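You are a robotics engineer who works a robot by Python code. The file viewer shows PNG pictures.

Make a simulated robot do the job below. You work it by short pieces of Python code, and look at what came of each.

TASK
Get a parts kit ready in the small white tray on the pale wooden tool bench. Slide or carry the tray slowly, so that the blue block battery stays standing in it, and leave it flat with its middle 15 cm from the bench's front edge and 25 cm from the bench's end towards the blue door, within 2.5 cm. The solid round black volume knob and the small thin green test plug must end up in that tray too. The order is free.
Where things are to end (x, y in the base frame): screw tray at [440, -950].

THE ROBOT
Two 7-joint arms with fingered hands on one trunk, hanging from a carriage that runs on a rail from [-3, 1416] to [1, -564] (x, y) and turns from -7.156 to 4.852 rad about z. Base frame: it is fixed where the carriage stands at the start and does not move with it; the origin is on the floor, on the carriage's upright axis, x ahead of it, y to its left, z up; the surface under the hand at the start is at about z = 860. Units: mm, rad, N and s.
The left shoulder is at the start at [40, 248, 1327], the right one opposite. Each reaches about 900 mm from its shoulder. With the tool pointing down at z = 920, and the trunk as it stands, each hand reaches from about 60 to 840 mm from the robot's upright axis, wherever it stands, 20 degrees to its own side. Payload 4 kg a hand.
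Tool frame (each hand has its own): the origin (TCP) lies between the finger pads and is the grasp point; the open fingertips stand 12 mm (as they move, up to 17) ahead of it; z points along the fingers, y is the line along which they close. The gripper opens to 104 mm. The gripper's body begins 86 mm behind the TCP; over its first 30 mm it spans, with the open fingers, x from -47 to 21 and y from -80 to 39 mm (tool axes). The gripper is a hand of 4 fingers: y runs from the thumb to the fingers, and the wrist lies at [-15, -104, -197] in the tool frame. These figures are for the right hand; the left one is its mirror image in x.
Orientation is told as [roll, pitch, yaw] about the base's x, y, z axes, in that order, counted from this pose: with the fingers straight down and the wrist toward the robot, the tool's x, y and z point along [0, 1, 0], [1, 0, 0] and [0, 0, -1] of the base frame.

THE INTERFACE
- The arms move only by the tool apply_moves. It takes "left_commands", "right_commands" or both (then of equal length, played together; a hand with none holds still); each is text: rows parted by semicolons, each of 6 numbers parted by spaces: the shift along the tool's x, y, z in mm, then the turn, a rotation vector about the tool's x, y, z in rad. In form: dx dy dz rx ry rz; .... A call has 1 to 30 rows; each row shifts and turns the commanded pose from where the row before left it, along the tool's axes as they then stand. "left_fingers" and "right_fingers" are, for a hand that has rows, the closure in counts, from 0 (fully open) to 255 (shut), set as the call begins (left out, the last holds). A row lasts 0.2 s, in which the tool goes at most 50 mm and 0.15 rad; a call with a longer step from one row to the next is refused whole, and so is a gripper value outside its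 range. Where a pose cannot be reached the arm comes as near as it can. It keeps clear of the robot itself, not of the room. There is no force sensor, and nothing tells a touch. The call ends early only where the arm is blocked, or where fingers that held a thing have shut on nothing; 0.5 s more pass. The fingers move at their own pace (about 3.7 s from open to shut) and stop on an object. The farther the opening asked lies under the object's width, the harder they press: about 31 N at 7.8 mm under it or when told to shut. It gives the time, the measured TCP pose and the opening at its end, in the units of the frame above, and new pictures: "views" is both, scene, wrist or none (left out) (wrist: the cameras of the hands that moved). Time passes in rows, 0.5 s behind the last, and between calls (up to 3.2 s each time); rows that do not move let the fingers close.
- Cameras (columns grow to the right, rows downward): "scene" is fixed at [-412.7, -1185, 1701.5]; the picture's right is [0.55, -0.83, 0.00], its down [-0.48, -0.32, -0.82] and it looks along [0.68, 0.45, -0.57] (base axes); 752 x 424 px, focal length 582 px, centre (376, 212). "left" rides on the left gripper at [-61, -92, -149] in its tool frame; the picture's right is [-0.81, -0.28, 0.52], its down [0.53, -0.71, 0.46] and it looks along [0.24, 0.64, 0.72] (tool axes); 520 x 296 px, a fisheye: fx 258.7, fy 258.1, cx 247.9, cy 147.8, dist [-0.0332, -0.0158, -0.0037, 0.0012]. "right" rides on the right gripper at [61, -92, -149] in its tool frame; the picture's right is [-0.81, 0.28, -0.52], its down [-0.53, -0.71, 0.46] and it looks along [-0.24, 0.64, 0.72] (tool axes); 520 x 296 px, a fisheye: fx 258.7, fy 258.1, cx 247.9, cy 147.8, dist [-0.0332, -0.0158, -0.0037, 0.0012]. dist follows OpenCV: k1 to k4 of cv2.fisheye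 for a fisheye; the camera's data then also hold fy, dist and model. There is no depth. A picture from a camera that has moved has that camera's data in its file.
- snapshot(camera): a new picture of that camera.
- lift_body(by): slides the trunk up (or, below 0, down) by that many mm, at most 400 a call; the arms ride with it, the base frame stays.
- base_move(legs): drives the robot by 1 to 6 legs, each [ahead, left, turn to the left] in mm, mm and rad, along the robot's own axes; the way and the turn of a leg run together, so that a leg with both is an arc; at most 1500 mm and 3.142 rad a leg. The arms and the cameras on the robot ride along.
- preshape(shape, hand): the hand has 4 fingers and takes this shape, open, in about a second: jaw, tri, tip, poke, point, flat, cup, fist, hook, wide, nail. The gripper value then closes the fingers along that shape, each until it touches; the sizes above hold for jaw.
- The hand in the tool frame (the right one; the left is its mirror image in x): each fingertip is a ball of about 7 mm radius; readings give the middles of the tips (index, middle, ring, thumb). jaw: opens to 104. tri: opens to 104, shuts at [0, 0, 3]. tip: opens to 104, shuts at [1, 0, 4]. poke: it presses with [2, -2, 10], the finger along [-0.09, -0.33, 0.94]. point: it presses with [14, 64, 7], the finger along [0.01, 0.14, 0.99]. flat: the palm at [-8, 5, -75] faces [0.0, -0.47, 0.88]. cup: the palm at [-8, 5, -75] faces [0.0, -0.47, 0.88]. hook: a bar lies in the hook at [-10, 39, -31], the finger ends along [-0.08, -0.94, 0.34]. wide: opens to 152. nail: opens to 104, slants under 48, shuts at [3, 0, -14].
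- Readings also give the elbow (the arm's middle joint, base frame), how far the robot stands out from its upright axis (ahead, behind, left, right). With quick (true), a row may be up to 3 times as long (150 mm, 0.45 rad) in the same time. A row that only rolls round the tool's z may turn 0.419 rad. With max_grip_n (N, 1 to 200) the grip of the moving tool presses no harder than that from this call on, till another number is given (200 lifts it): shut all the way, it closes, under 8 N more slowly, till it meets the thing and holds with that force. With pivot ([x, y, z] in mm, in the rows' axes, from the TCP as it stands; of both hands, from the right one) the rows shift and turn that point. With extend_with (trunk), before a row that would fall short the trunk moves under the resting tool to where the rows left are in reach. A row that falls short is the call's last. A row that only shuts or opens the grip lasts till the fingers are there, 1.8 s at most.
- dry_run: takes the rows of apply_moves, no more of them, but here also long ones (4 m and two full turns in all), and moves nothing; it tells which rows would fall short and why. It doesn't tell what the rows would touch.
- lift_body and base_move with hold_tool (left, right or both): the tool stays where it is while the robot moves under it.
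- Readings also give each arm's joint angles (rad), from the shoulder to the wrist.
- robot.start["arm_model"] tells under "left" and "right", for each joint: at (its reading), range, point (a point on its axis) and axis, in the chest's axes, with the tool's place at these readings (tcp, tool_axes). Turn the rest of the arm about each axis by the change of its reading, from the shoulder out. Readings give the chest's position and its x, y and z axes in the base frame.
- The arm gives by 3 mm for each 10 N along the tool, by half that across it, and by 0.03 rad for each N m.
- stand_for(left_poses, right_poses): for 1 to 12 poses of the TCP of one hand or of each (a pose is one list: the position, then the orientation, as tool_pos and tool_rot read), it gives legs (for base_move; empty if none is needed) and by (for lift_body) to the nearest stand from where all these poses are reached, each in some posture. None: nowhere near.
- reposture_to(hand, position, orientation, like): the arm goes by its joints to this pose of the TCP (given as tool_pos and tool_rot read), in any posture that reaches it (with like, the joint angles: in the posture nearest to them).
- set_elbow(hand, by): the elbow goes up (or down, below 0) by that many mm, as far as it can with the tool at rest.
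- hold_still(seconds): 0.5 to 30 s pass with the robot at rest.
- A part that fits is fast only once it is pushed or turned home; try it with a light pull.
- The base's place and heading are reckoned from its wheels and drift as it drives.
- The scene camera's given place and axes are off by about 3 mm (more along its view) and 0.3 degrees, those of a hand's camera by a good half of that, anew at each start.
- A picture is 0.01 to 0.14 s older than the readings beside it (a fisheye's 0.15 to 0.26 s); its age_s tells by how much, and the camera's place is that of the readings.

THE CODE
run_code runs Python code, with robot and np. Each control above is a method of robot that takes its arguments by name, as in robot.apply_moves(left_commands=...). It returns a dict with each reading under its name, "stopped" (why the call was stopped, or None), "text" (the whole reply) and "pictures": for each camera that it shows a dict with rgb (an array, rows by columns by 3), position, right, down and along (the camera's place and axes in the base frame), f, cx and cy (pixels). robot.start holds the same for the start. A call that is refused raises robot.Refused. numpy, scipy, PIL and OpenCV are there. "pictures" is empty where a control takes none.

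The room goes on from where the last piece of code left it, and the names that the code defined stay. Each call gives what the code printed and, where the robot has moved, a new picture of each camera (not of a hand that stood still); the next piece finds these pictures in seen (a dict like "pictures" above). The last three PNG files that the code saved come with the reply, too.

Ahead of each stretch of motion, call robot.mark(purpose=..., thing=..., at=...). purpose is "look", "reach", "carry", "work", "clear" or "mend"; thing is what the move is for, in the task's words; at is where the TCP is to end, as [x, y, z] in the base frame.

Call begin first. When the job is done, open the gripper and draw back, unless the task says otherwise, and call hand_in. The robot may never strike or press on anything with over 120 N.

Request:
begin()

```text
The code runs in /workdir/runs/start0.
clock: 0.0
left_tool_pos: [387.0, -44.7, 1077.8]
left_tool_rot: [0.002, 0.0, 0.001]
left_gripper_width: 103.6
left_shape: jaw
left_fingertips: [[-6.2, 57.9, 3.0], [11.1, 58.8, 4.5], [27.3, 59.7, 0.3], [-0.4, -58.5, 2.2]]
left_joint angles: [0.314, -0.108, -0.888, 2.166, -0.356, -2.007, 0.693]
left_elbow: [159.5, 189.9, 1029.3]
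right_tool_pos: [384.0, -458.1, 1100.7]
right_tool_rot: [-0.001, 0.0, -0.001]
right_gripper_width: 103.7
right_shape: jaw
right_fingertips: [[6.2, 58.0, 3.3], [-10.9, 58.6, 3.9], [-28.2, 58.4, 0.4], [-0.3, -58.4, 2.3]]
right_joint angles: [0.052, 2.457, -0.7, 2.314, 0.735, -0.061, 1.471]
right_elbow: [50.4, -469.3, 1567.8]
trunk travel left (down, up): [-449.0, 314.0]
robot x, y, heading: [-1.4, 0.5, -0.0]
stands out: [462.0, 94.0, 311.0, 550.0]
chest position: [-0.9, -1.4, 1327.6]
chest axes: [[1.0, 0.0, 0.0], [0.0, 1.0, 0.0], [0.0, 0.0, 1.0]]
at 0 s; pictures: scene, right, left
```

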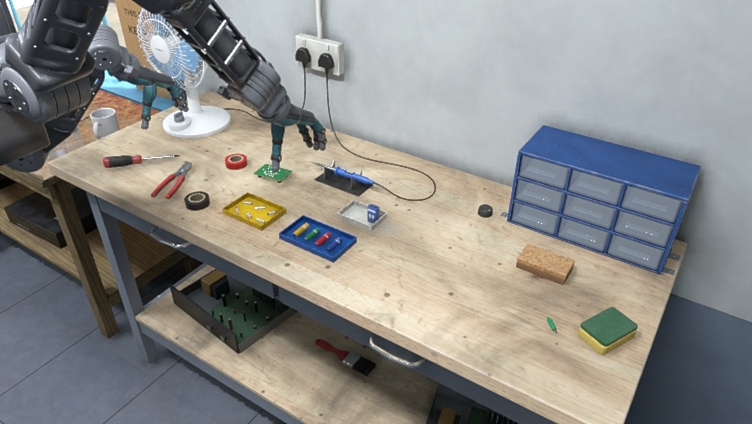

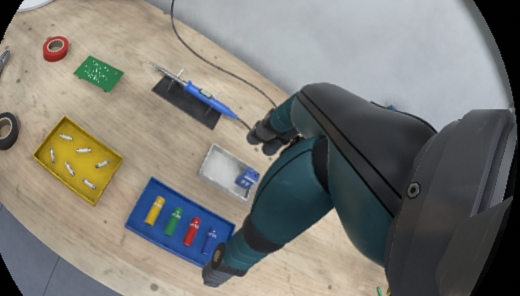

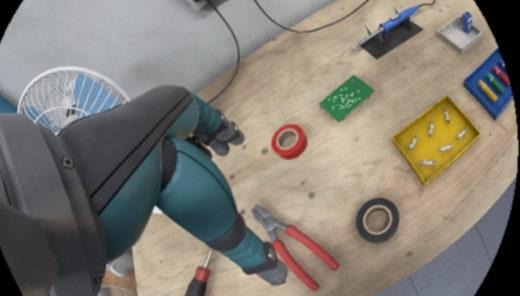

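```python
import cv2, json
from PIL import Image
S=robot.start
print(S.keys())
print(S['text'] if 'text' in S else '')
for k,p in S['pictures'].items():
    print(k,{a:(b if a!='rgb' else b.shape) for a,b in p.items()})
print(S['arm_model'])
def crop(p,x0,y0,x1,y1,s,name):
    im=Image.fromarray(p['rgb']).crop((x0,y0,x1,y1)).resize(((x1-x0)*s,(y1-y0)*s),Image.BICUBIC)
    im.save(name)
sc=S['pictures']['scene']
crop(sc,0,0,752,424,2,'a.png')
crop(sc,320,180,420,250,10,'b.png')
crop(S['pictures']['right'],170,120,290,220,8,'c.png')
```

```text
dict_keys(['stopped', 'text', 'clock', 'left_tool_pos', 'left_tool_rot', 'left_gripper_width', 'left_shape', 'left_fingertips', 'left_joint angles', 'left_elbow', 'right_tool_pos', 'right_tool_rot', 'right_gripper_width', 'right_shape', 'right_fingertips', 'right_joint angles', 'right_elbow', 'trunk travel left (down, up)', 'robot x, y, heading', 'stands out', 'chest position', 'chest axes', 'pictures', 'arm_model'])
clock: 0.0
left_tool_pos: [387.0, -44.7, 1077.8]
left_tool_rot: [0.002, 0.0, 0.001]
left_gripper_width: 103.6
left_shape: jaw
left_fingertips: [[-6.2, 57.9, 3.0], [11.1, 58.8, 4.5], [27.3, 59.7, 0.3], [-0.4, -58.5, 2.2]]
left_joint angles: [0.314, -0.108, -0.888, 2.166, -0.356, -2.007, 0.693]
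left_elbow: [159.5, 189.9, 1029.3]
right_tool_pos: [384.0, -458.1, 1100.7]
right_tool_rot: [-0.001, 0.0, -0.001]
right_gripper_width: 103.7
right_shape: jaw
right_fingertips: [[6.2, 58.0, 3.3], [-10.9, 58.6, 3.9], [-28.2, 58.4, 0.4], [-0.3, -58.4, 2.3]]
right_joint angles: [0.052, 2.457, -0.7, 2.314, 0.735, -0.061, 1.471]
right_elbow: [50.4, -469.3, 1567.8]
trunk travel left (down, up): [-449.0, 314.0]
robot x, y, heading: [-1.4, 0.5, -0.0]
stands out: [462.0, 94.0, 311.0, 550.0]
chest position: [-0.9, -1.4, 1327.6]
chest axes: [[1.0, 0.0, 0.0], [0.0, 1.0, 0.0], [0.0, 0.0, 1.0]]
scene {'position': array([ -412.7, -1185. ,  1701.5]), 'right': array([ 0.5534, -0.8329,  0.    ]), 'down': array([-0.4759, -0.3162, -0.8207]), 'along': array([ 0.6836,  0.4541, -0.5714]), 'f': 582.5, 'cx': 376.0, 'cy': 212.0, 'age_s': 0.028, 'rgb': (424, 752, 3)}
right {'position': array([ 290. , -396. , 1250.3]), 'right': array([ 0.2749, -0.8109,  0.5166]), 'down': array([-0.7129, -0.5324, -0.4563]), 'along': array([ 0.6451, -0.2428, -0.7244]), 'f': 258.7, 'cx': 247.9, 'cy': 147.8, 'fy': 258.1, 'dist': array([-0.0332, -0.0158, -0.0037,  0.0012]), 'model': 'fisheye', 'age_s': 0.167, 'rgb': (296, 520, 3)}
left {'position': array([ 295.3, -106.4, 1227.3]), 'right': array([-0.276 , -0.8103, -0.517 ]), 'down': array([-0.7124,  0.5336, -0.4559]), 'along': array([ 0.6452,  0.2424, -0.7244]), 'f': 258.7, 'cx': 247.9, 'cy': 147.8, 'fy': 258.1, 'dist': array([-0.0332, -0.0158, -0.0037,  0.0012]), 'model': 'fisheye', 'age_s': 0.204, 'rgb': (296, 520, 3)}
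{'left': {'at': [0.31503, -0.10734, -0.88785, 2.16543, -0.35587, -2.00643, 0.69272], 'range': [[-1.15192, 2.96706], [-0.40143, 2.56563], [-2.56563, 2.56563], [0.03491, 2.51327], [-2.86234, 2.86234], [-2.00713, 2.00713], [-3.00197, 3.00197]], 'point': [[40.0, 176.5, 0.0], [40.0, 248.3, 0.0], [70.0, 237.8, -92.0], [157.6, 189.8, -298.3], [209.4, 108.6, -232.5], [281.9, -29.7, -51.6], [315.0, -29.7, -95.5]], 'axis': [[0.0, -1.0, 0.0], [0.9508, 0.0, 0.3098], [-0.308, 0.1072, 0.9453], [-0.7585, -0.6274, -0.176], [-0.3032, 0.5789, -0.7569], [-0.5101, -0.7696, -0.3842], [-0.6018, 0.0001, 0.7987]], 'slides': [False, False, False, False, False, False, False], 'tcp': [386.4, -44.8, -248.8], 'tool_axes': [[0.0, 1.0, -0.0001], [1.0, 0.0, 0.0], [0.0, -0.0001, -1.0]]}, 'right': {'at': [0.05288, 2.45655, -0.70005, 2.31466, 0.73496, -0.06144, 1.47131], 'range': [[-1.15192, 2.96706], [-0.40143, 2.56563], [-2.56563, 2.56563], [0.03491, 2.51327], [-2.86234, 2.86234], [-2.00713, 2.00713], [-3.00197, 3.00197]], 'point': [[40.0, -176.5, 0.0], [40.0, -248.3, 0.0], [36.0, -309.8, 75.3], [50.9, -468.9, 239.7], [134.4, -486.7, 160.3], [279.2, -472.1, -29.4], [312.3, -472.1, -73.3]], 'axis': [[0.0, -1.0, 0.0], [-0.9986, 0.0, -0.0528], [-0.0409, -0.6327, 0.7734], [0.6179, 0.5923, 0.5172], [0.6055, 0.0612, -0.7935], [0.7947, -0.0994, 0.5988], [0.6018, 0.0002, -0.7987]], 'slides': [False, False, False, False, False, False, False], 'tcp': [383.6, -457.0, -226.6], 'tool_axes': [[-0.0001, 1.0, 0.0001], [1.0, 0.0001, 0.0], [0.0, 0.0001, -1.0]]}}
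at 0 s; pictures: a.png, b.png, c.png
```

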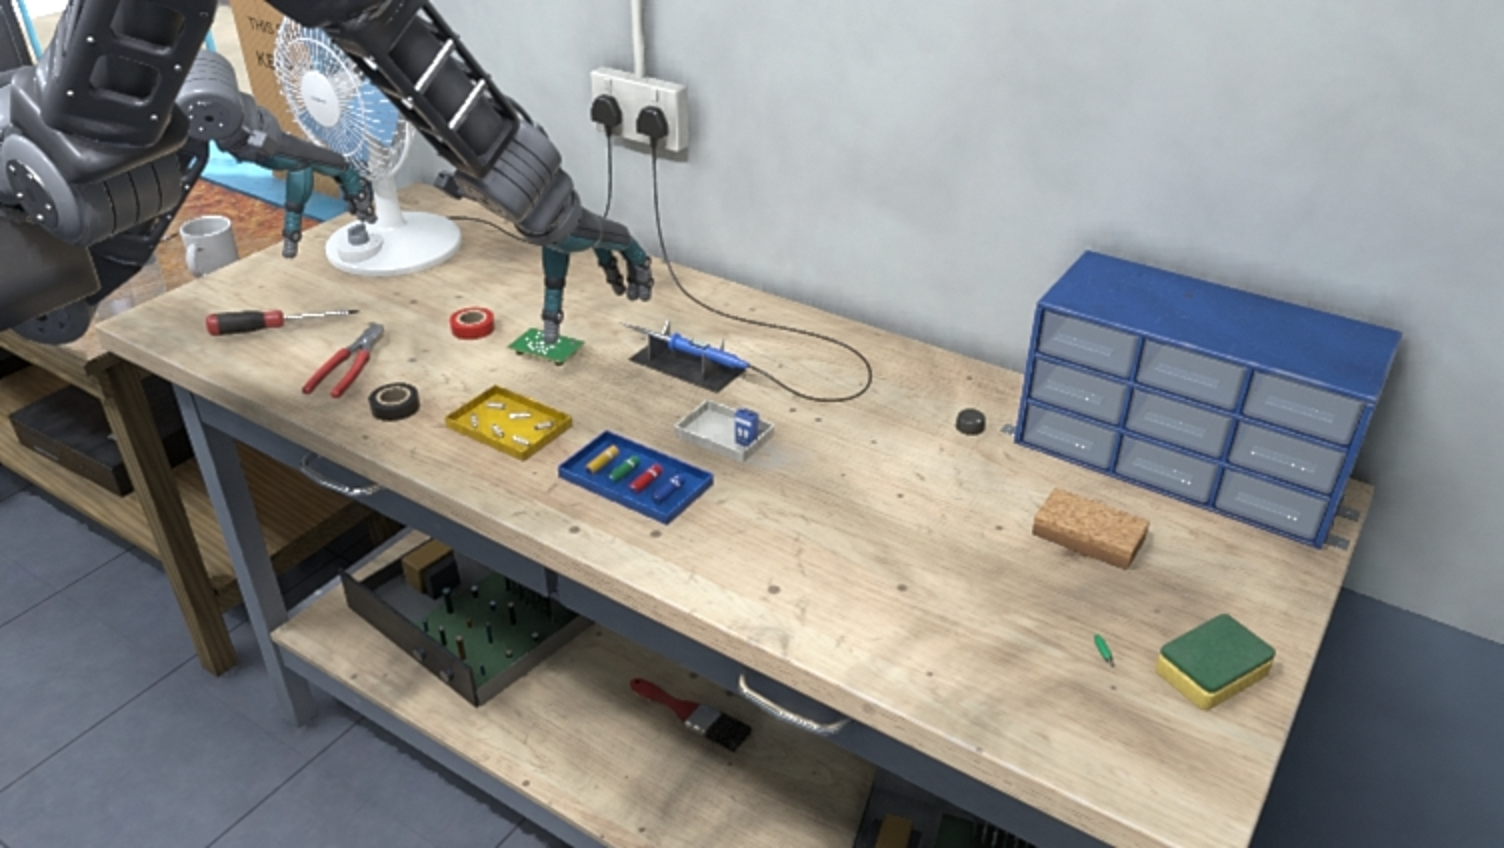

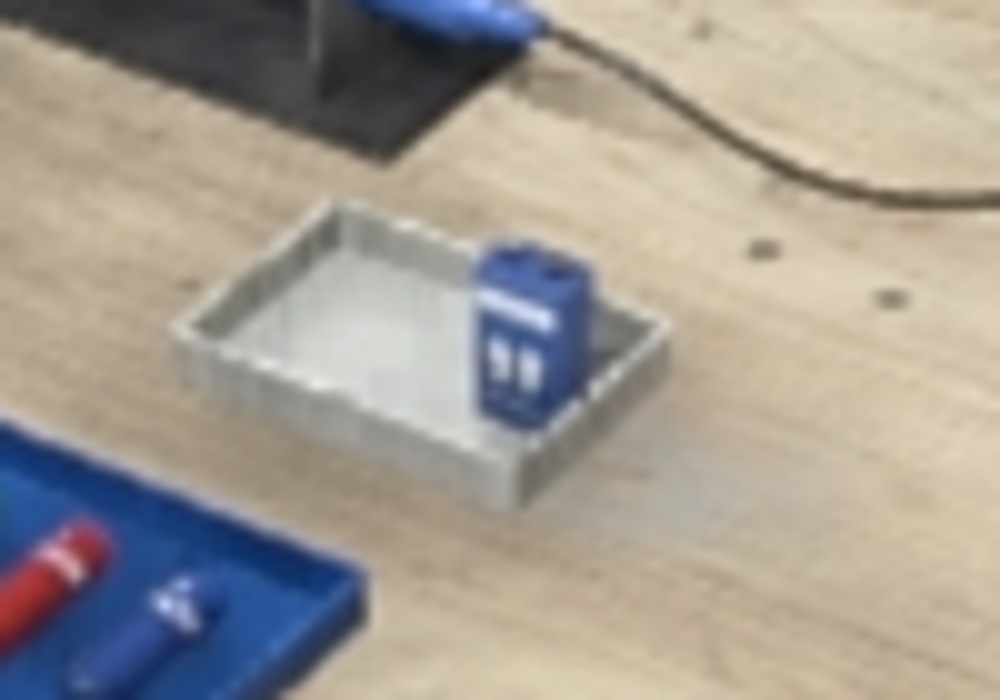

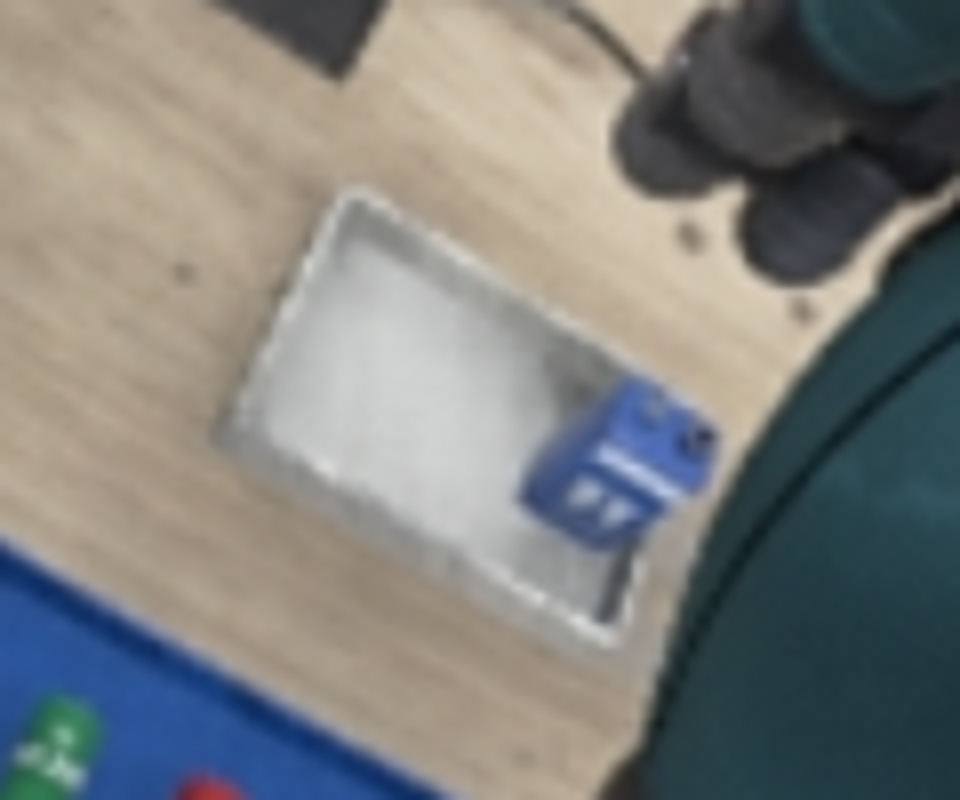

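```python
from scipy.spatial.transform import Rotation as Rot
np.set_printoptions(precision=1,suppress=True,linewidth=160)
def ray(p,u,v):
    if p.get('model')=='fisheye':
        x=(u-p['cx'])/p['f']; y=(v-p['cy'])/p['fy']
        rd=np.hypot(x,y); th=rd; k=p['dist']
        for _ in range(30):
            th=rd/(1+k[0]*th**2+k[1]*th**4+k[2]*th**6+k[3]*th**8)
        s=np.sin(th)/max(rd,1e-9)
        d=np.array([x*s,y*s,np.cos(th)])
    else:
        d=np.array([(u-p['cx'])/p['f'],(v-p['cy'])/p['f'],1.])
    d=d[0]*np.array(p['right'])+d[1]*np.array(p['down'])+d[2]*np.array(p['along'])
    return np.array(p['position'],float),d/np.linalg.norm(d)
def onz(p,u,v,z):
    o,d=ray(p,u,v); return o+d*(z-o[2])/d[2]
def proj(p,P):
    q=np.array(P,float)-p['position']
    x,y,z=q@p['right'],q@p['down'],q@p['along']
    if p.get('model')=='fisheye':
        r=np.hypot(x,y); th=np.arctan2(r,z);k=p['dist']
        rd=th*(1+k[0]*th**2+k[1]*th**4+k[2]*th**6+k[3]*th**8)
        return np.array([p['cx']+p['f']*rd*x/r,p['cy']+p['fy']*rd*y/r])
    return np.array([p['cx']+p['f']*x/z,p['cy']+p['f']*y/z])
def tri(*obs):
    A=np.zeros((3,3));b=np.zeros(3);R=[]
    for p,u,v in obs:
        o,d=ray(p,u,v);M=np.eye(3)-np.outer(d,d);A+=M;b+=M@o;R.append((M,o))
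    P=np.linalg.solve(A,b)
    return P,[round(float(np.linalg.norm(M@(P-o))),1) for M,o in R]
r0=S['pictures']['right'];l0=S['pictures']['left']
scp=[(33.5,20.3),(67.2,32.0),(51.5,45.5),(17.3,32.8)]
rp=[(350/8,187/8),None,(617/8,645/8),(228/8,418/8)]
for s_,r_ in zip(scp,rp):
    u,v=320+s_[0],180+s_[1]
    if r_: print(tri((sc,u,v),(r0,170+r_[0],120+r_[1])))
    print('  ',onz(sc,u,v,878))
print('mat corner',tri((sc,320+38.7,180+16.3),(r0,170+340/8,120+80/8)))
print('spot',tri((sc,320+76.4,180+24.9),(r0,170+690/8,120+237/8)))
print('spot',tri((sc,320+89.1,180+29.8),(r0,170+801/8,120+310/8)))
print('spot',tri((sc,320+19,180+28.5),(r0,170+183/8,120+270/8)))
print('bat top',tri((sc,320+53.5,180+26.6),(r0,170+668/8,120+428/8)))
for n,(u,v) in dict(fl=(97,328),fr=(1245,848),f2=(700,610),br=(1374,487),r2=(1290,700),knob=(970,424),plug=(1104,649),cork=(1090,540),sponge=(1215,675)).items():
    print(n,onz(sc,u/2,v/2,860))
crop(sc,460,190,520,230,14,'a.png')
crop(sc,520,290,660,370,8,'b.png')
crop(sc,350,200,752,424,4,'c.png')
```

```text
(array([ 582.7, -455.3,  879.6]), [0.3, 0.3])
   [ 584.2 -453.9  878. ]
   [ 587.8 -553.6  878. ]
(array([ 514.9, -554.9,  880.4]), [1.3, 1.3])
   [ 519.4 -552.9  878. ]
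(array([ 513.8, -454.6,  879.8]), [0.7, 0.7])
   [ 516.7 -452.9  878. ]
mat corner (array([ 621.4, -443.4,  865.5]), [0.5, 0.5])
spot (array([ 644.5, -544.9,  863.1]), [0.8, 0.8])
spot (array([ 645.3, -582.5,  862. ]), [0.6, 0.6])
spot (array([ 549.9, -432.6,  863.9]), [0.3, 0.3])
bat top (array([ 551.3, -537.3,  908.7]), [0.2, 0.2])
fl [275.  399.3 860. ]
fr [  307.4 -1198.    860. ]
f2 [ 285.6 -656.9  860. ]
br [  890.1 -1195.5   860. ]
r2 [  495.4 -1191.    860. ]
knob [ 746.5 -745.8  860. ]
plug [  462.2 -1022.    860. ]
cork [ 613.9 -951.8  860. ]
sponge [  488.2 -1123.2   860. ]
at 0 s; pictures: a.png, b.png, c.png
```

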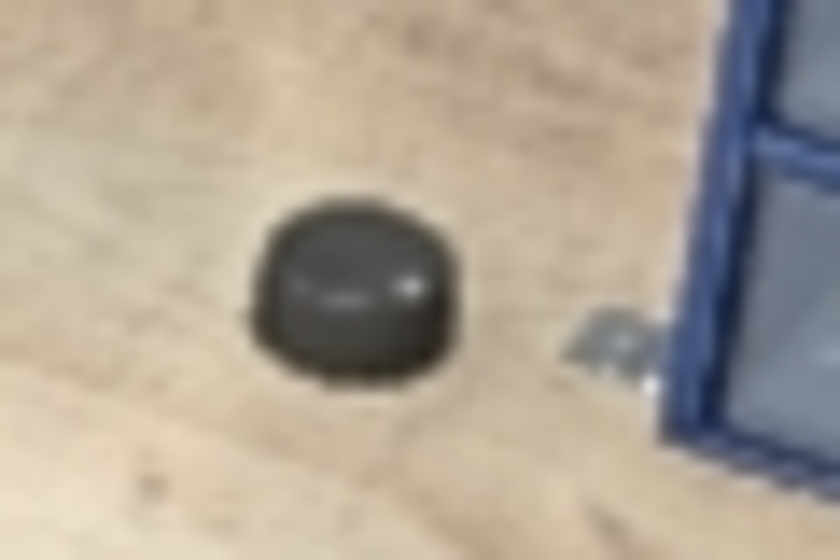

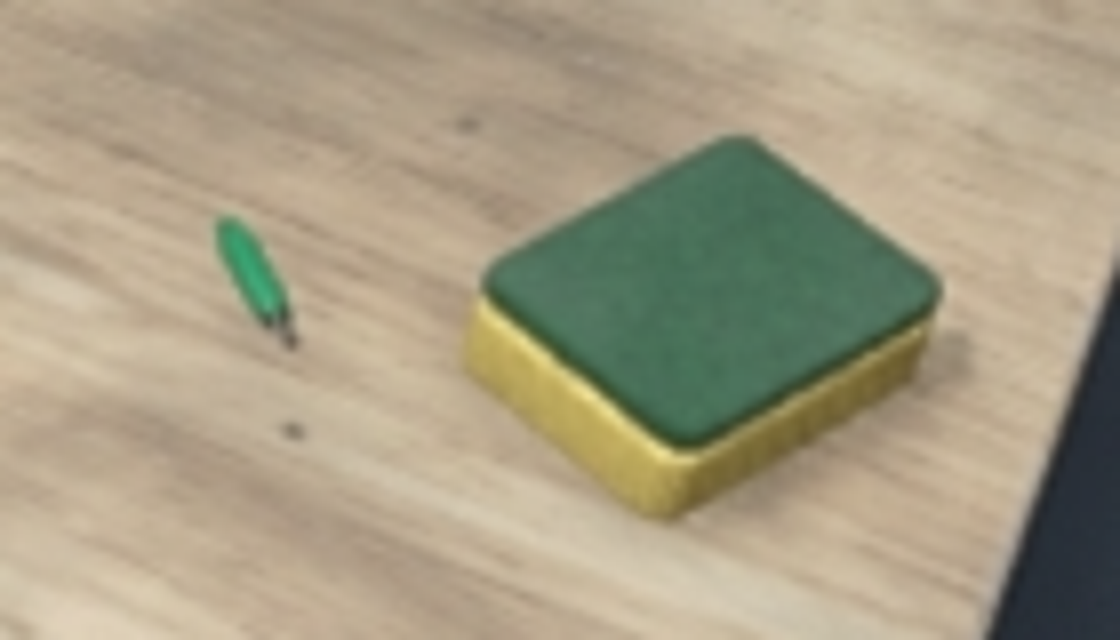

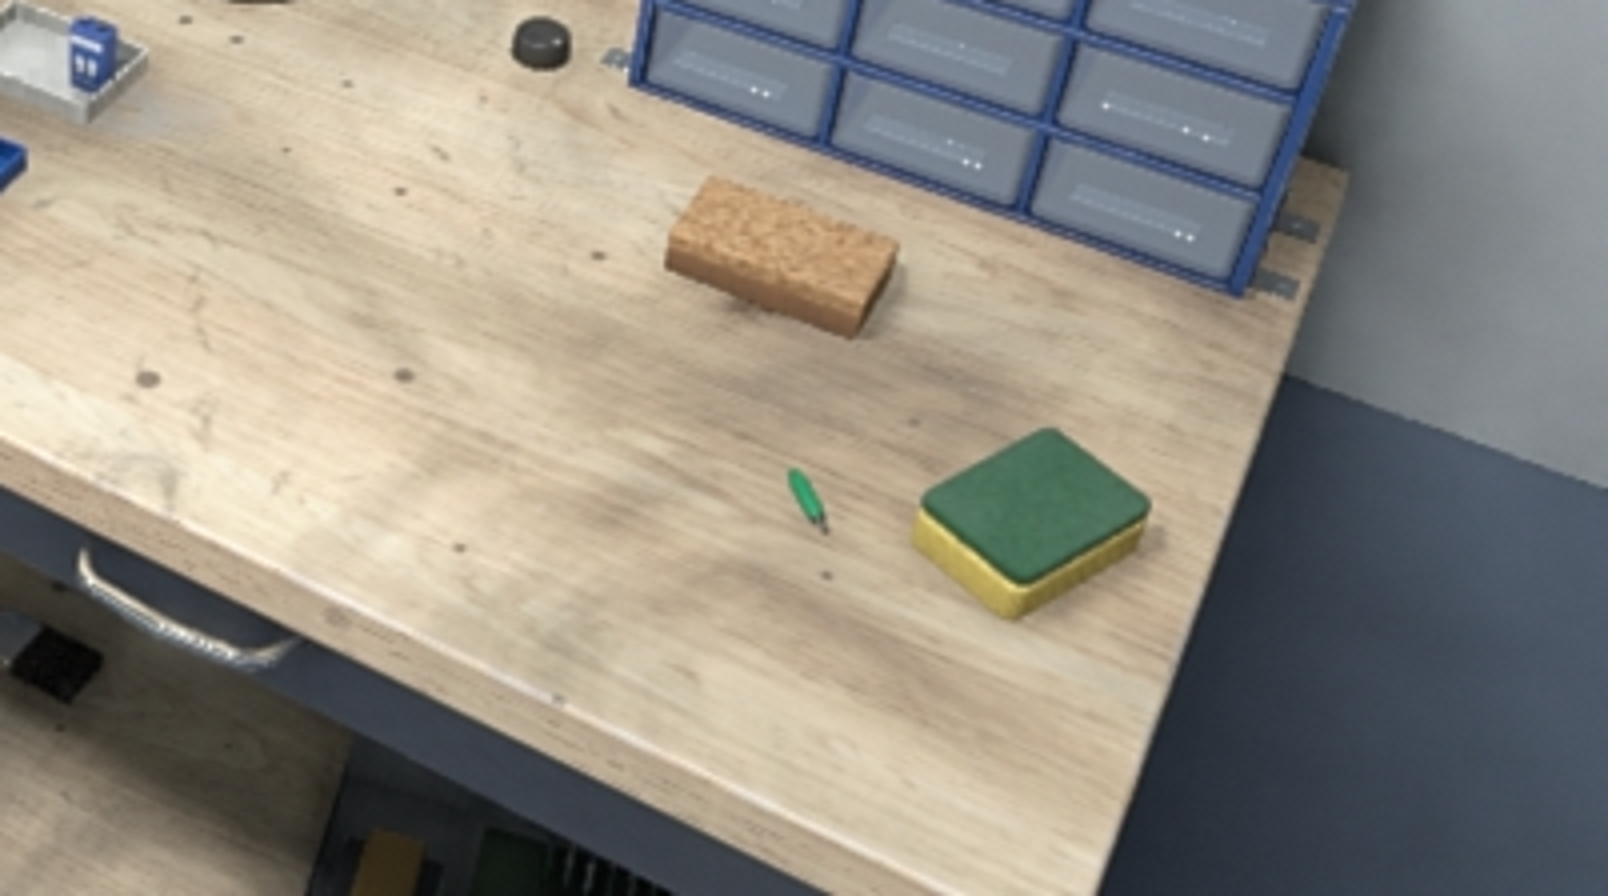

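```python
ZB=861
print('plug ends',onz(sc,520+226/8,290+218/8,ZB+4),onz(sc,520+277/8,290+316/8,ZB+4),onz(sc,520+294/8,290+348/8,ZB+4))
print('sponge top',[onz(sc,520+u/8,290+v/8,ZB+28) for u,v in [(478,285),(738,130),(948,292),(688,455)]])
print('sponge bot',[onz(sc,520+u/8,290+v/8,ZB) for u,v in [(462,365),(662,525)]])
print('knob top',onz(sc,460+357/14,190+252/14,ZB+16),'bottom front',onz(sc,460+352/14,190+386/14,ZB),'L/R',onz(sc,460+252/14,190+300/14,ZB+8),onz(sc,460+458/14,190+300/14,ZB+8))
print('cab',onz(sc,1016/2,443/2,ZB),onz(sc,1320/2,547/2,ZB))
for z in (1000,1020,1040): print(z,onz(sc,1038/2,304/2,z),onz(sc,1088/2,252/2,z))
print('blue tray',[onz(sc,u/2,v/2,ZB+15) for u,v in [(558,468),(608,431),(714,476),(668,513)]])
print('cork',[onz(sc,350+u/4,200+v/4,ZB) for u,v in [(667,268),(853,338),(893,280)]])
print('cord',[onz(sc,u/2,v/2,ZB+2) for u,v in [(800,395),(835,400),(870,380)]])
R0=np.array([[0,1,0],[1,0,0],[0,0,-1.]]).T
def Rm(rpy): return Rot.from_euler('xyz',rpy).as_matrix()@R0
def rows_from(poses):
    out=[]
    for (p0,Ra),(p1,Rb) in zip(poses[:-1],poses[1:]):
        d=Ra.T@(p1-p0); w=Rot.from_matrix(Ra.T@Rb).as_rotvec()
        out.append(' '.join(f'{x:.3f}' for x in d)+' '+' '.join(f'{x:.5f}' for x in w))
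    return out
def P(x,y,z,yaw=0,roll=0,pitch=0): return (np.array([x,y,z],float),Rm([roll,pitch,yaw]))
by=450
st=(np.array(S['right_tool_pos']),Rm(S['right_tool_rot']))
seq=[st,P(460,-1020+by,920,-.85),P(460,-1020+by,860,-.85),P(460,-1020+by,960,-.85),P(549,-480+by,960,0),P(549,-480+by,865,0),P(549,-480+by,960,0),P(742,-745+by,960,0.3),P(742,-745+by,868,0.3),P(742,-745+by,960,0.3),P(549,-480+by,960,0),P(549,-504+by,872,0),P(440,-950+by,872,0)]
print(robot.dry_run(right_commands=';'.join(rows_from(seq)))['text'])
```

```text
plug ends [  472.1 -1009.9   865. ] [  446.9 -1031.9   865. ] [  439.  -1038.9   865. ]
sponge top [array([  458.5, -1072.7,   889. ]), array([  546.2, -1109.9,   889. ]), array([  518.1, -1166.6,   889. ]), array([  432.3, -1129.5,   889. ])]
sponge bot [array([  460.1, -1073.9,   861. ]), array([  436.4, -1128.6,   861. ])]
knob top [ 739.9 -748.2  877. ] bottom front [ 723.1 -756.9  861. ] L/R [ 726.7 -734.8  869. ] [ 747.1 -765.5  869. ]
cab [ 738.9 -811.   861. ] [  740.9 -1166.3   861. ]
1000 [ 838.6 -778.4 1000. ] [1010.6 -779.  1000. ]
1020 [ 803. -790. 1020.] [ 970.  -790.6 1020. ]
1040 [ 767.3 -801.6 1040. ] [ 929.4 -802.2 1040. ]
blue tray [array([ 373.2, -389. ,  876. ]), array([ 464.4, -389.8,  876. ]), array([ 462. , -550.8,  876. ]), array([ 378. , -547.1,  876. ])]
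cork [array([ 587.8, -896.2,  861. ]), array([  588.4, -1001.6,   861. ]), array([  647.2, -1004.1,   861. ])]
cord [array([ 680.4, -534.2,  863. ]), array([ 695.5, -578.2,  863. ]), array([ 762.8, -592.8,  863. ])]
right hand would fall short: row 4, 5, 6, 7, 10, 11, 12 (row 4: the arm would meet the other arm; short by 72.0 mm and 0.105 rad; another posture of the arm reaches the last pose; with extend_with the robot looks for a place from which the rows are in reach)
right fingertips at the last pose, as now bent (base frame): [[498.0, -492.0, 869.0], [499.0, -509.0, 868.0], [499.0, -526.0, 872.0], [381.0, -499.0, 870.0]]
at 0 s; pictures: scene
```

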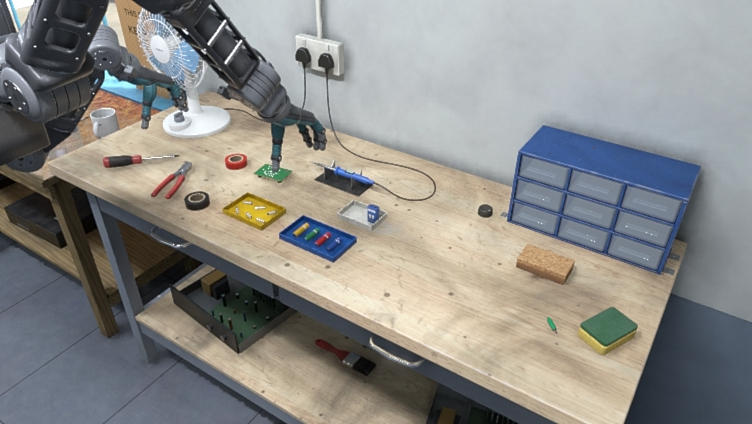

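```python
stl=(np.array(S['left_tool_pos']),Rm(S['left_tool_rot']))
for by in (400,450,500):
    seq=[st,P(460,-1020+by,920,-.85),P(460,-1020+by,860,-.85),P(460,-1020+by,960,-.85),P(549,-480+by,960,0),P(549,-480+by,865,0),P(549,-480+by,960,0),P(738,-749+by,960,0.5),P(738,-749+by,868,0.5),P(738,-749+by,960,0.5),P(549,-480+by,960,0),P(549,-504+by,872,0),P(440,-950+by,872,0)]
    L=[stl]+[(stl[0]+[0,by,0],stl[1])]*(len(seq)-1)
    print(by,robot.dry_run(right_commands=';'.join(rows_from(seq)),left_commands=';'.join(rows_from(L)))['text'])
print(robot.stand_for(right_poses=[[460,-1020,860,0,0,-.85],[549,-480,865,0,0,0],[738,-749,868,0,0,.4],[440,-950,872,0,0,0]]))
```

```text
400 left hand would fall short: row 1, 2, 3, 4 (row 1: joint 4 at its end (1 is at the shoulder); short by 226.0 mm and 0.0 rad; another posture of the arm reaches the last pose; with extend_with the robot looks for a place from which the rows are in reach)
right hand would fall short: row 8 (row 8: the arm is stretched; short by 12.0 mm and 0.0 rad; another posture of the arm reaches the last pose; with extend_with the robot looks for a place from which the rows are in reach)
left fingertips at the last pose, as now bent (base frame): [[445.0, 349.0, 1075.0], [446.0, 366.0, 1074.0], [447.0, 383.0, 1078.0], [328.0, 355.0, 1076.0]]
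right fingertips at the last pose, as now bent (base frame): [[498.0, -542.0, 869.0], [499.0, -559.0, 868.0], [499.0, -576.0, 872.0], [381.0, -549.0, 870.0]]
450 left hand would fall short: row 1, 2, 3, 4 (row 1: joint 4 at its end (1 is at the shoulder); short by 276.0 mm and 0.0 rad; another posture of the arm reaches the last pose; with extend_with the robot looks for a place from which the rows are in reach)
left fingertips at the last pose, as now bent (base frame): [[445.0, 399.0, 1075.0], [446.0, 416.0, 1074.0], [447.0, 433.0, 1078.0], [328.0, 405.0, 1076.0]]
right fingertips at the last pose, as now bent (base frame): [[498.0, -492.0, 869.0], [499.0, -509.0, 868.0], [499.0, -526.0, 872.0], [381.0, -499.0, 870.0]]
500 left hand would fall short: row 1, 2, 3, 4 (row 1: joint 4 at its end (1 is at the shoulder); short by 326.0 mm and 0.0 rad; another posture of the arm reaches the last pose; with extend_with the robot looks for a place from which the rows are in reach)
left fingertips at the last pose, as now bent (base frame): [[445.0, 449.0, 1074.0], [446.0, 466.0, 1073.0], [447.0, 483.0, 1077.0], [328.0, 455.0, 1075.0]]
right fingertips at the last pose, as now bent (base frame): [[498.0, -442.0, 869.0], [499.0, -459.0, 868.0], [499.0, -476.0, 872.0], [381.0, -449.0, 870.0]]
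{'stopped': None, 'text': 'legs: [[0.8, -373.0, 0.0], [0.0, 0.0, 0.524]]\nby: -200.0', 'legs': [[0.8, -373.0, 0.0], [0.0, 0.0, 0.524]], 'by': -200.0, 'pictures': {}}
at 0 s; pictures: scene
```

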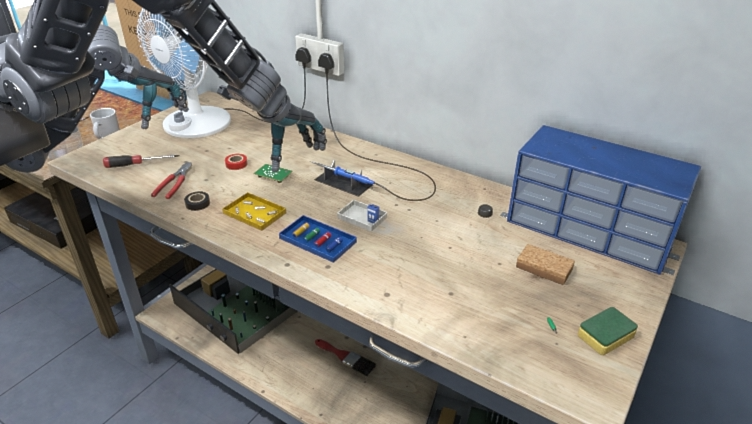

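```python
from scipy.spatial.transform import Slerp
from scipy.interpolate import make_interp_spline
def ease(t): return t*t*(3-2*t)
def bez(pts,t):
    pts=[np.array(p,float) for p in pts]
    while len(pts)>1: pts=[a*(1-t)+b*t for a,b in zip(pts[:-1],pts[1:])]
    return pts[0]
def path(a,b,n,ctrl=(),rot=(0,1),e=ease):
    pts=[a[0],*ctrl,b[0]]
    T=np.linspace(0,1,400);C=np.array([bez(pts,t) for t in T]);s=np.r_[0,np.cumsum(np.linalg.norm(np.diff(C,axis=0),axis=1))]
    s=s/s[-1] if s[-1]>1e-6 else T
    sl=Slerp([0,1],Rot.from_matrix([a[1],b[1]]))
    out=[]
    for i in range(n+1):
        u=e(i/n); w=ease(np.clip((i/n-rot[0])/(rot[1]-rot[0]),0,1))
        out.append((bez(pts,np.interp(u,s,T)),sl(w).as_matrix()))
    return out
by=480
seq=[st,P(460,-1020+by,920,-.85),P(460,-1020+by,860,-.85),P(460,-1020+by,960,-.85),P(540,-480+by,960,-.85),P(540,-480+by,855,-.85),P(540,-480+by,960,-.85),P(738,-749+by,960,0.5),P(738,-749+by,868,0.5),P(738,-749+by,960,0.5),P(549,-490+by,960,0.7),P(549,-490+by,875,0.7),P(549,-490+by,910,0.7),P(549,-504+by,872,0),P(440,-950+by,872,0)]
for tgt in ([420,230,1060],[420,280,1060],[430,320,1060]):
    L=[stl]+[(np.array(tgt,float),stl[1])]*(len(seq)-1)
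    print(tgt,robot.dry_run(right_commands=';'.join(rows_from(seq)),left_commands=';'.join(rows_from(L)))['text'])
```

```text
[420, 230, 1060] every row is in reach
left fingertips at the last pose, as now bent (base frame): [[478.0, 224.0, 1057.0], [479.0, 241.0, 1056.0], [480.0, 258.0, 1060.0], [361.0, 230.0, 1058.0]]
right fingertips at the last pose, as now bent (base frame): [[498.0, -463.0, 869.0], [499.0, -480.0, 868.0], [499.0, -497.0, 872.0], [381.0, -469.0, 870.0]]
[420, 280, 1060] every row is in reach
left fingertips at the last pose, as now bent (base frame): [[478.0, 274.0, 1057.0], [479.0, 291.0, 1056.0], [480.0, 308.0, 1060.0], [361.0, 280.0, 1058.0]]
right fingertips at the last pose, as now bent (base frame): [[498.0, -463.0, 869.0], [499.0, -480.0, 868.0], [499.0, -497.0, 872.0], [381.0, -469.0, 870.0]]
[430, 320, 1060] every row is in reach
left fingertips at the last pose, as now bent (base frame): [[488.0, 314.0, 1057.0], [489.0, 331.0, 1056.0], [490.0, 348.0, 1060.0], [371.0, 320.0, 1058.0]]
right fingertips at the last pose, as now bent (base frame): [[498.0, -463.0, 869.0], [499.0, -480.0, 868.0], [499.0, -497.0, 872.0], [381.0, -469.0, 870.0]]
at 0 s; pictures: scene
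```

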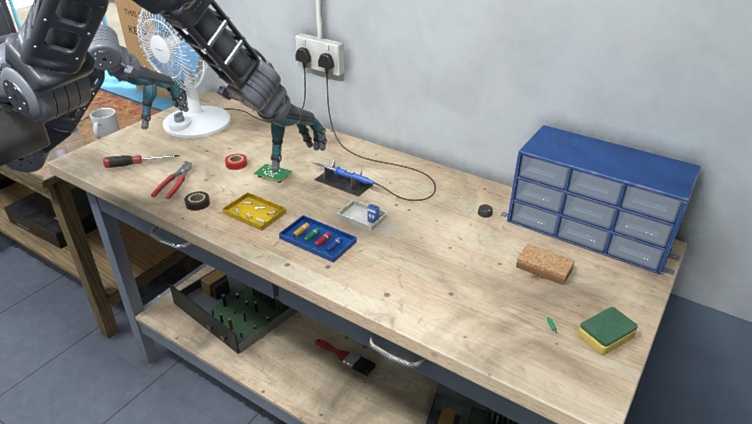

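```python
robot.mark(purpose='reach',thing='green test plug',at=[459,-1021,865])
r=robot.base_move(legs=[[0,-480,0]])
print(r['text'])
r=robot.preshape(shape='nail',hand='right')
print(r['text'])
```

```text
clock: 3.2
left_tool_pos: [385.1, -540.2, 1078.8]
left_tool_rot: [-0.001, 0.0, -0.024]
left_gripper_width: 103.6
left_shape: jaw
left_fingertips: [[-6.2, 57.9, 3.0], [11.1, 58.8, 4.5], [27.3, 59.7, 0.3], [-0.4, -58.5, 2.2]]
left_joint angles: [0.314, -0.106, -0.888, 2.166, -0.356, -2.007, 0.693]
left_elbow: [164.7, -300.9, 1029.1]
right_tool_pos: [372.1, -951.0, 1099.8]
right_tool_rot: [0.0, 0.0, -0.026]
right_gripper_width: 103.7
right_shape: jaw
right_fingertips: [[6.2, 58.0, 3.3], [-10.9, 58.6, 3.9], [-28.2, 58.4, 0.4], [-0.3, -58.4, 2.3]]
right_joint angles: [0.052, 2.457, -0.7, 2.314, 0.735, -0.061, 1.471]
right_elbow: [42.6, -957.4, 1567.8]
trunk travel left (down, up): [-449.0, 314.0]
robot x, y, heading: [-4.6, -484.7, -0.021]
stands out: [462.0, 94.0, 311.0, 550.0]
chest position: [-0.2, -485.5, 1326.7]
chest axes: [[0.9997, -0.0253, -0.0002], [0.0253, 0.9997, 0.0], [0.0002, 0.0, 1.0]]
clock: 4.1
left_tool_pos: [385.2, -540.6, 1078.9]
left_tool_rot: [0.0, 0.0, -0.026]
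left_gripper_width: 103.6
left_shape: jaw
left_fingertips: [[-6.2, 57.9, 3.0], [11.1, 58.8, 4.5], [27.3, 59.7, 0.3], [-0.4, -58.5, 2.2]]
left_joint angles: [0.314, -0.108, -0.888, 2.166, -0.356, -2.007, 0.693]
left_elbow: [160.9, -300.3, 1030.9]
right_tool_pos: [372.3, -951.4, 1099.9]
right_tool_rot: [0.0, 0.0, -0.026]
right_gripper_width: 103.4
right_shape: nail
right_fingertips: [[0.2, 58.3, 2.3], [-9.5, -3.3, -46.2], [-24.1, -7.0, -50.9], [-0.3, -58.4, 2.3]]
right_joint angles: [0.052, 2.457, -0.7, 2.314, 0.735, -0.061, 1.471]
right_elbow: [42.6, -957.4, 1567.8]
trunk travel left (down, up): [-449.0, 314.0]
robot x, y, heading: [-4.6, -485.1, -0.021]
stands out: [462.0, 94.0, 311.0, 550.0]
chest position: [-0.1, -485.9, 1326.7]
chest axes: [[0.9997, -0.0252, 0.0], [0.0252, 0.9997, 0.0], [0.0, 0.0, 1.0]]
at 4 s; pictures: scene, right, left
```

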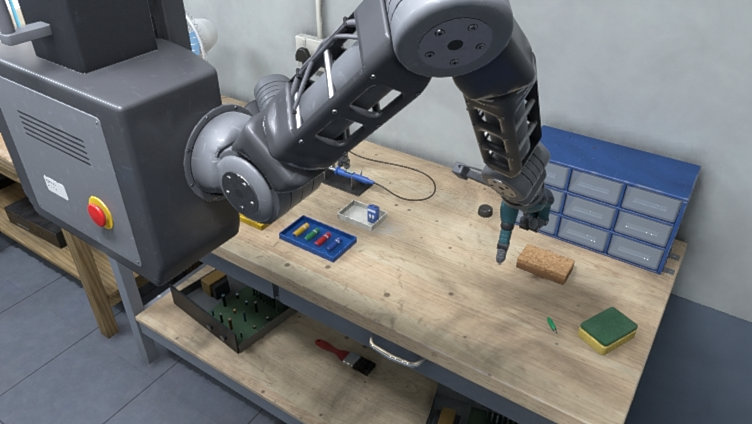

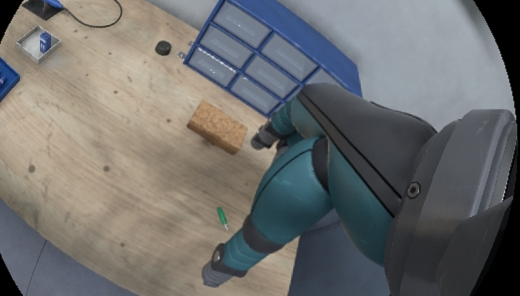

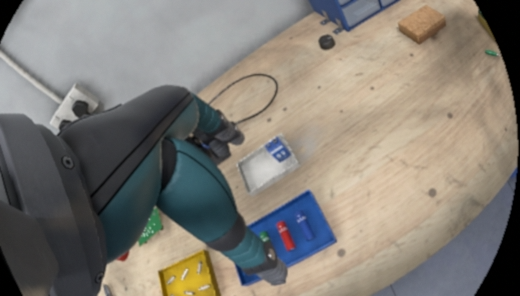

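```python
s1,r1,l1=seen['scene'],seen['right'],seen['left']
crop(r1,195,195,255,245,14,'a.png')
crop(l1,225,120,315,205,10,'b.png')
crop(r1,0,10,200,80,7,'c.png')
for n,Q in dict(pa=[472.1,-1009.9,865],pb=[446.9,-1031.9,865],pc=[439,-1038.9,865]).items():
    print(n,(proj(r1,Q)-[195,195])*14)
for Q in ([582.7,-455.3,879.6],[586,-555,880],[514.9,-554.9,880.4],[513.8,-454.6,879.8]):
    print((proj(l1,Q)-[225,120])*10,(proj(r1,Q)-[0,10])*7)
print((proj(r1,[738,-749,869])-[0,10])*7)
```

```text
pa [315.7 159.3]
pb [406.2 414.2]
pc [436.  494.7]
[119.2 468. ] [249.1 103.1]
[561.4 152.1] [417.5 203.8]
[725.6 448.6] [254.8 335.5]
[225.7 772.9] [101.3 218.3]
[1135.9  262.9]
at 4 s; pictures: a.png, b.png, c.png
```

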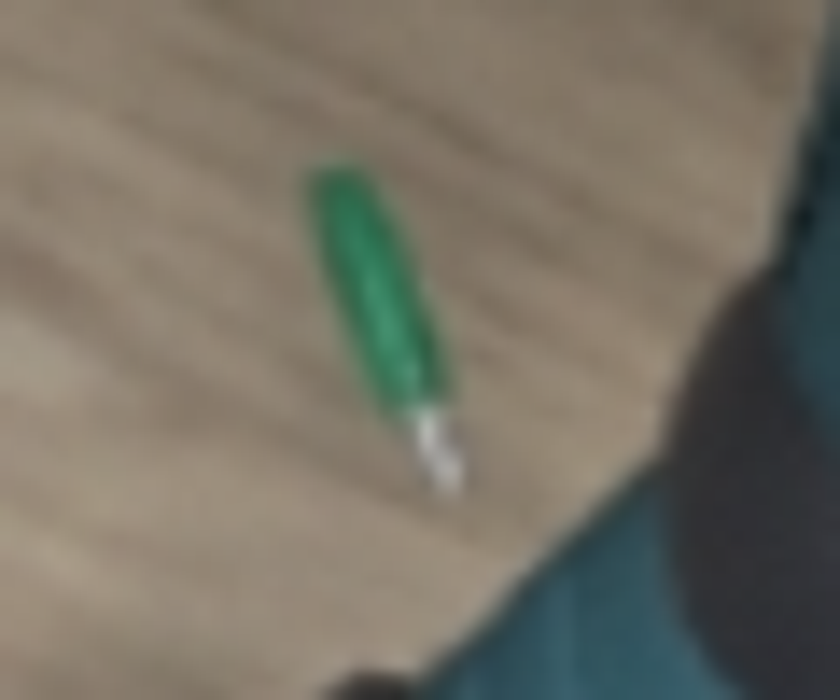

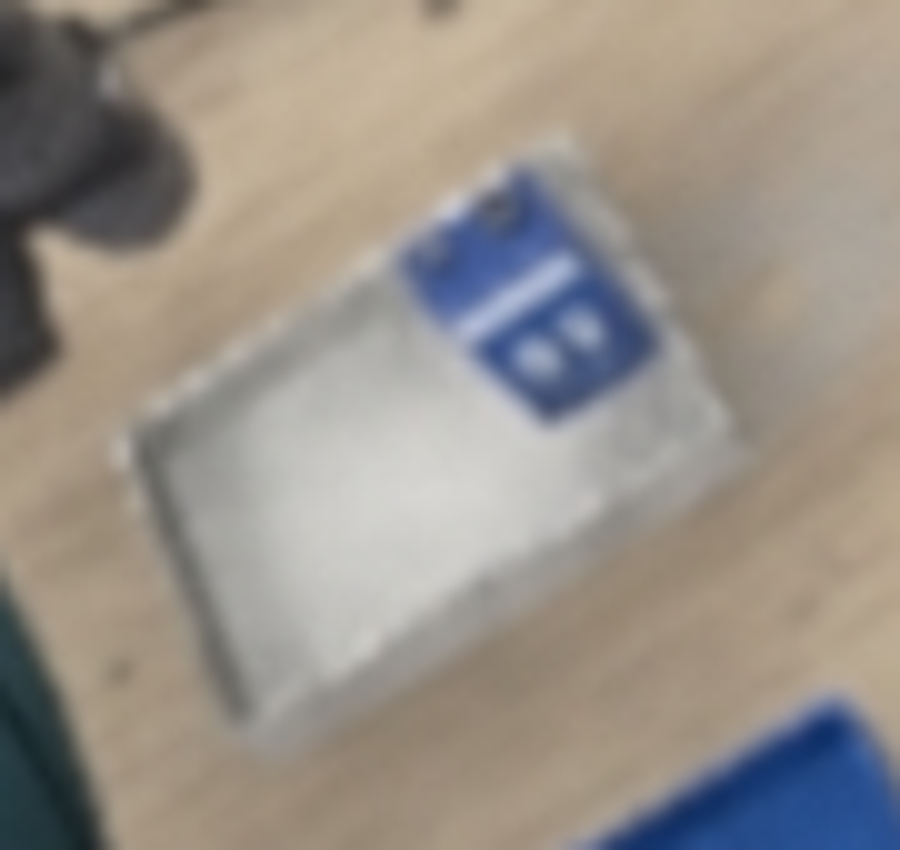

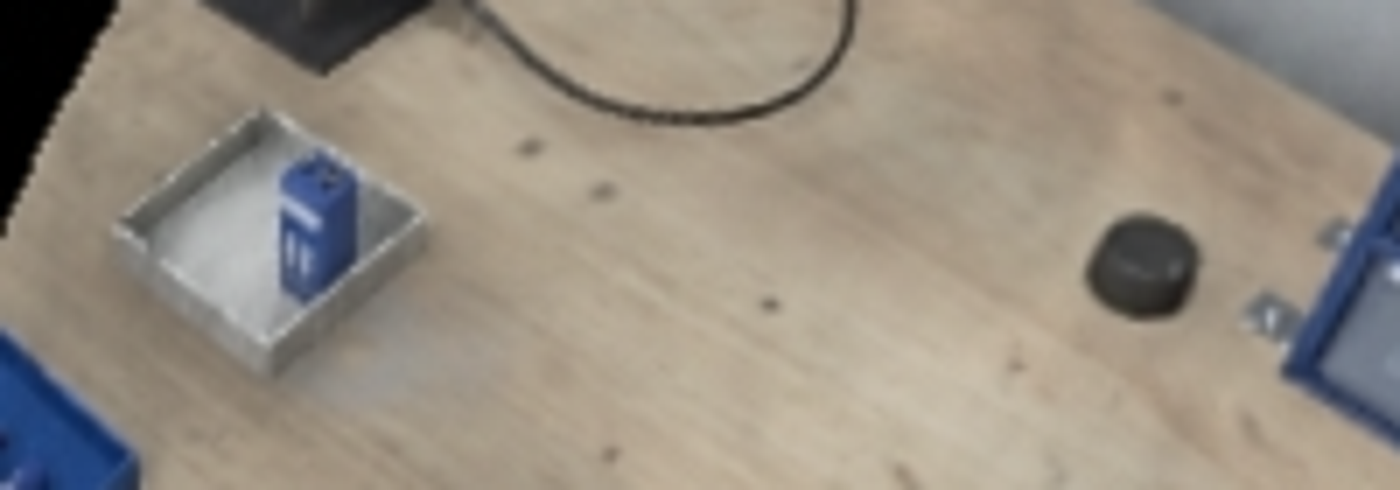

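```python
print([onz(r1,195+u/14,195+v/14,865) for u,v in [(333,168),(420,412),(452,497)]])
cur=(np.array(r['right_tool_pos']),Rm(r['right_tool_rot']))
curl=(np.array(r['left_tool_pos']),Rm(r['left_tool_rot']))
def show(r):
    print('stopped',r['stopped'],'t',r['clock'])
    for k in ('right_tool_pos','right_tool_rot','right_gripper_width','right_fingertips','right_joint angles','right_elbow','chest position'): print(k,r[k])
    p=np.array(r['right_tool_pos']);R=Rm(r['right_tool_rot'])
    print('tips base',(p+np.array(r['right_fingertips'])@R.T).round(1).tolist())
def go(ps,**kw):
    global cur,r
    r=robot.apply_moves(right_commands=';'.join(rows_from(ps)),**kw)
    cur=ps[-1]; show(r); return r
ps=path(cur,P(458,-1024,890,-0.855),15,ctrl=[[458,-1024,990]],rot=(0,.9))
pl=path(curl,(np.array([425,-240,1065.]),curl[1]),15)
d=robot.dry_run(right_commands=';'.join(rows_from(ps)),left_commands=';'.join(rows_from(pl)))['text'];print(d)
if 'every row' in d:
    robot.mark(purpose='reach',thing='green test plug',at=[458,-1024,852])
    go(ps,left_commands=';'.join(rows_from(pl)),right_fingers=204)
```

```text
[array([  472.2, -1012.3,   865. ]), array([  448. , -1033.5,   865. ]), array([  439.7, -1040.9,   865. ])]
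every row is in reach
left fingertips at the last pose, as now bent (base frame): [[483.0, -246.0, 1061.0], [485.0, -229.0, 1060.0], [486.0, -212.0, 1064.0], [367.0, -237.0, 1062.0]]
right fingertips at the last pose, as now bent (base frame): [[497.0, -1068.0, 888.0], [449.0, -1027.0, 937.0], [435.0, -1035.0, 942.0], [420.0, -980.0, 889.0]]
stopped None t 7.7
right_tool_pos [459.5, -1025.7, 888.3]
right_tool_rot [-0.002, -0.001, -0.854]
right_gripper_width 22.3
right_fingertips [[1.1, 18.5, -14.3], [-9.2, -4.8, -47.2], [-25.2, -6.8, -55.0], [1.8, -17.7, -14.8]]
right_joint angles [-1.11, 2.058, 0.218, 1.775, 0.609, -0.747, 2.164]
right_elbow [180.1, -1024.5, 1371.2]
chest position [-0.1, -485.9, 1326.7]
tips base [[472.5, -1038.9, 902.6], [449.5, -1028.0, 935.5], [436.1, -1037.0, 943.3], [449.2, -1011.1, 903.1]]
at 8 s; pictures: scene, right, left
```

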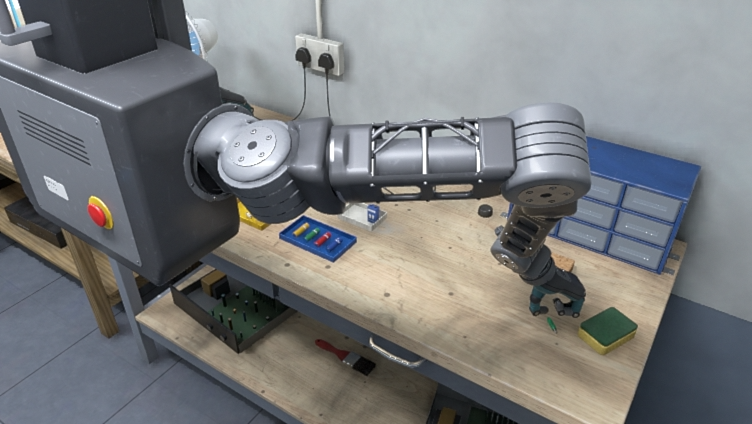

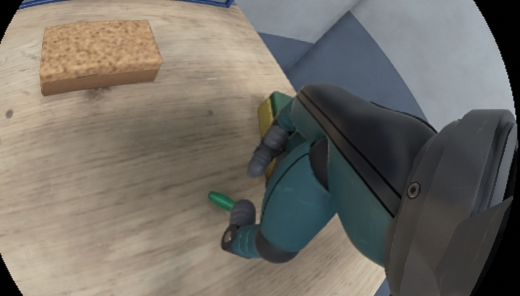

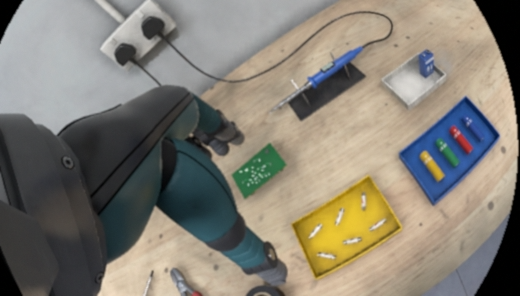

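```python
s2,r2,l2=seen['scene'],seen['right'],seen['left']
crop(r2,190,140,300,260,8,'a.png')
crop(s2,515,280,605,345,12,'b.png')
print(r2['position'], np.array(r['right_tool_pos'])+Rm(r['right_tool_rot'])@[61,-92,-149])
print(r0['position'], np.array(S['right_tool_pos'])+Rm(S['right_tool_rot'])@[61,-92,-149])
for n,Q in dict(pa=[472.2,-1012.3,865],pb=[448,-1033.5,865],idx=[472.5,-1038.9,902.6],th=[449.2,-1011.1,903.1]).items():
    print(n,(proj(r2,Q)-[190,140])*8,(proj(s2,Q)-[515,280])*12)
q=robot.snapshot(camera='right');print(q['text'])
```

```text
[ 444.  -915.4 1039.2] [ 445.2 -916.  1037.1]
[ 290.  -396.  1250.3] [ 292.1 -396.9 1249.6]
pa [142.7 444.8] [413.8 452.7]
pb [414.8 598.1] [488.  594.2]
idx [553.2 224.8] [613.6 350.2]
th [436.  560.5] [396.8 365.7]
taken
at 8 s; pictures: a.png, b.png
```

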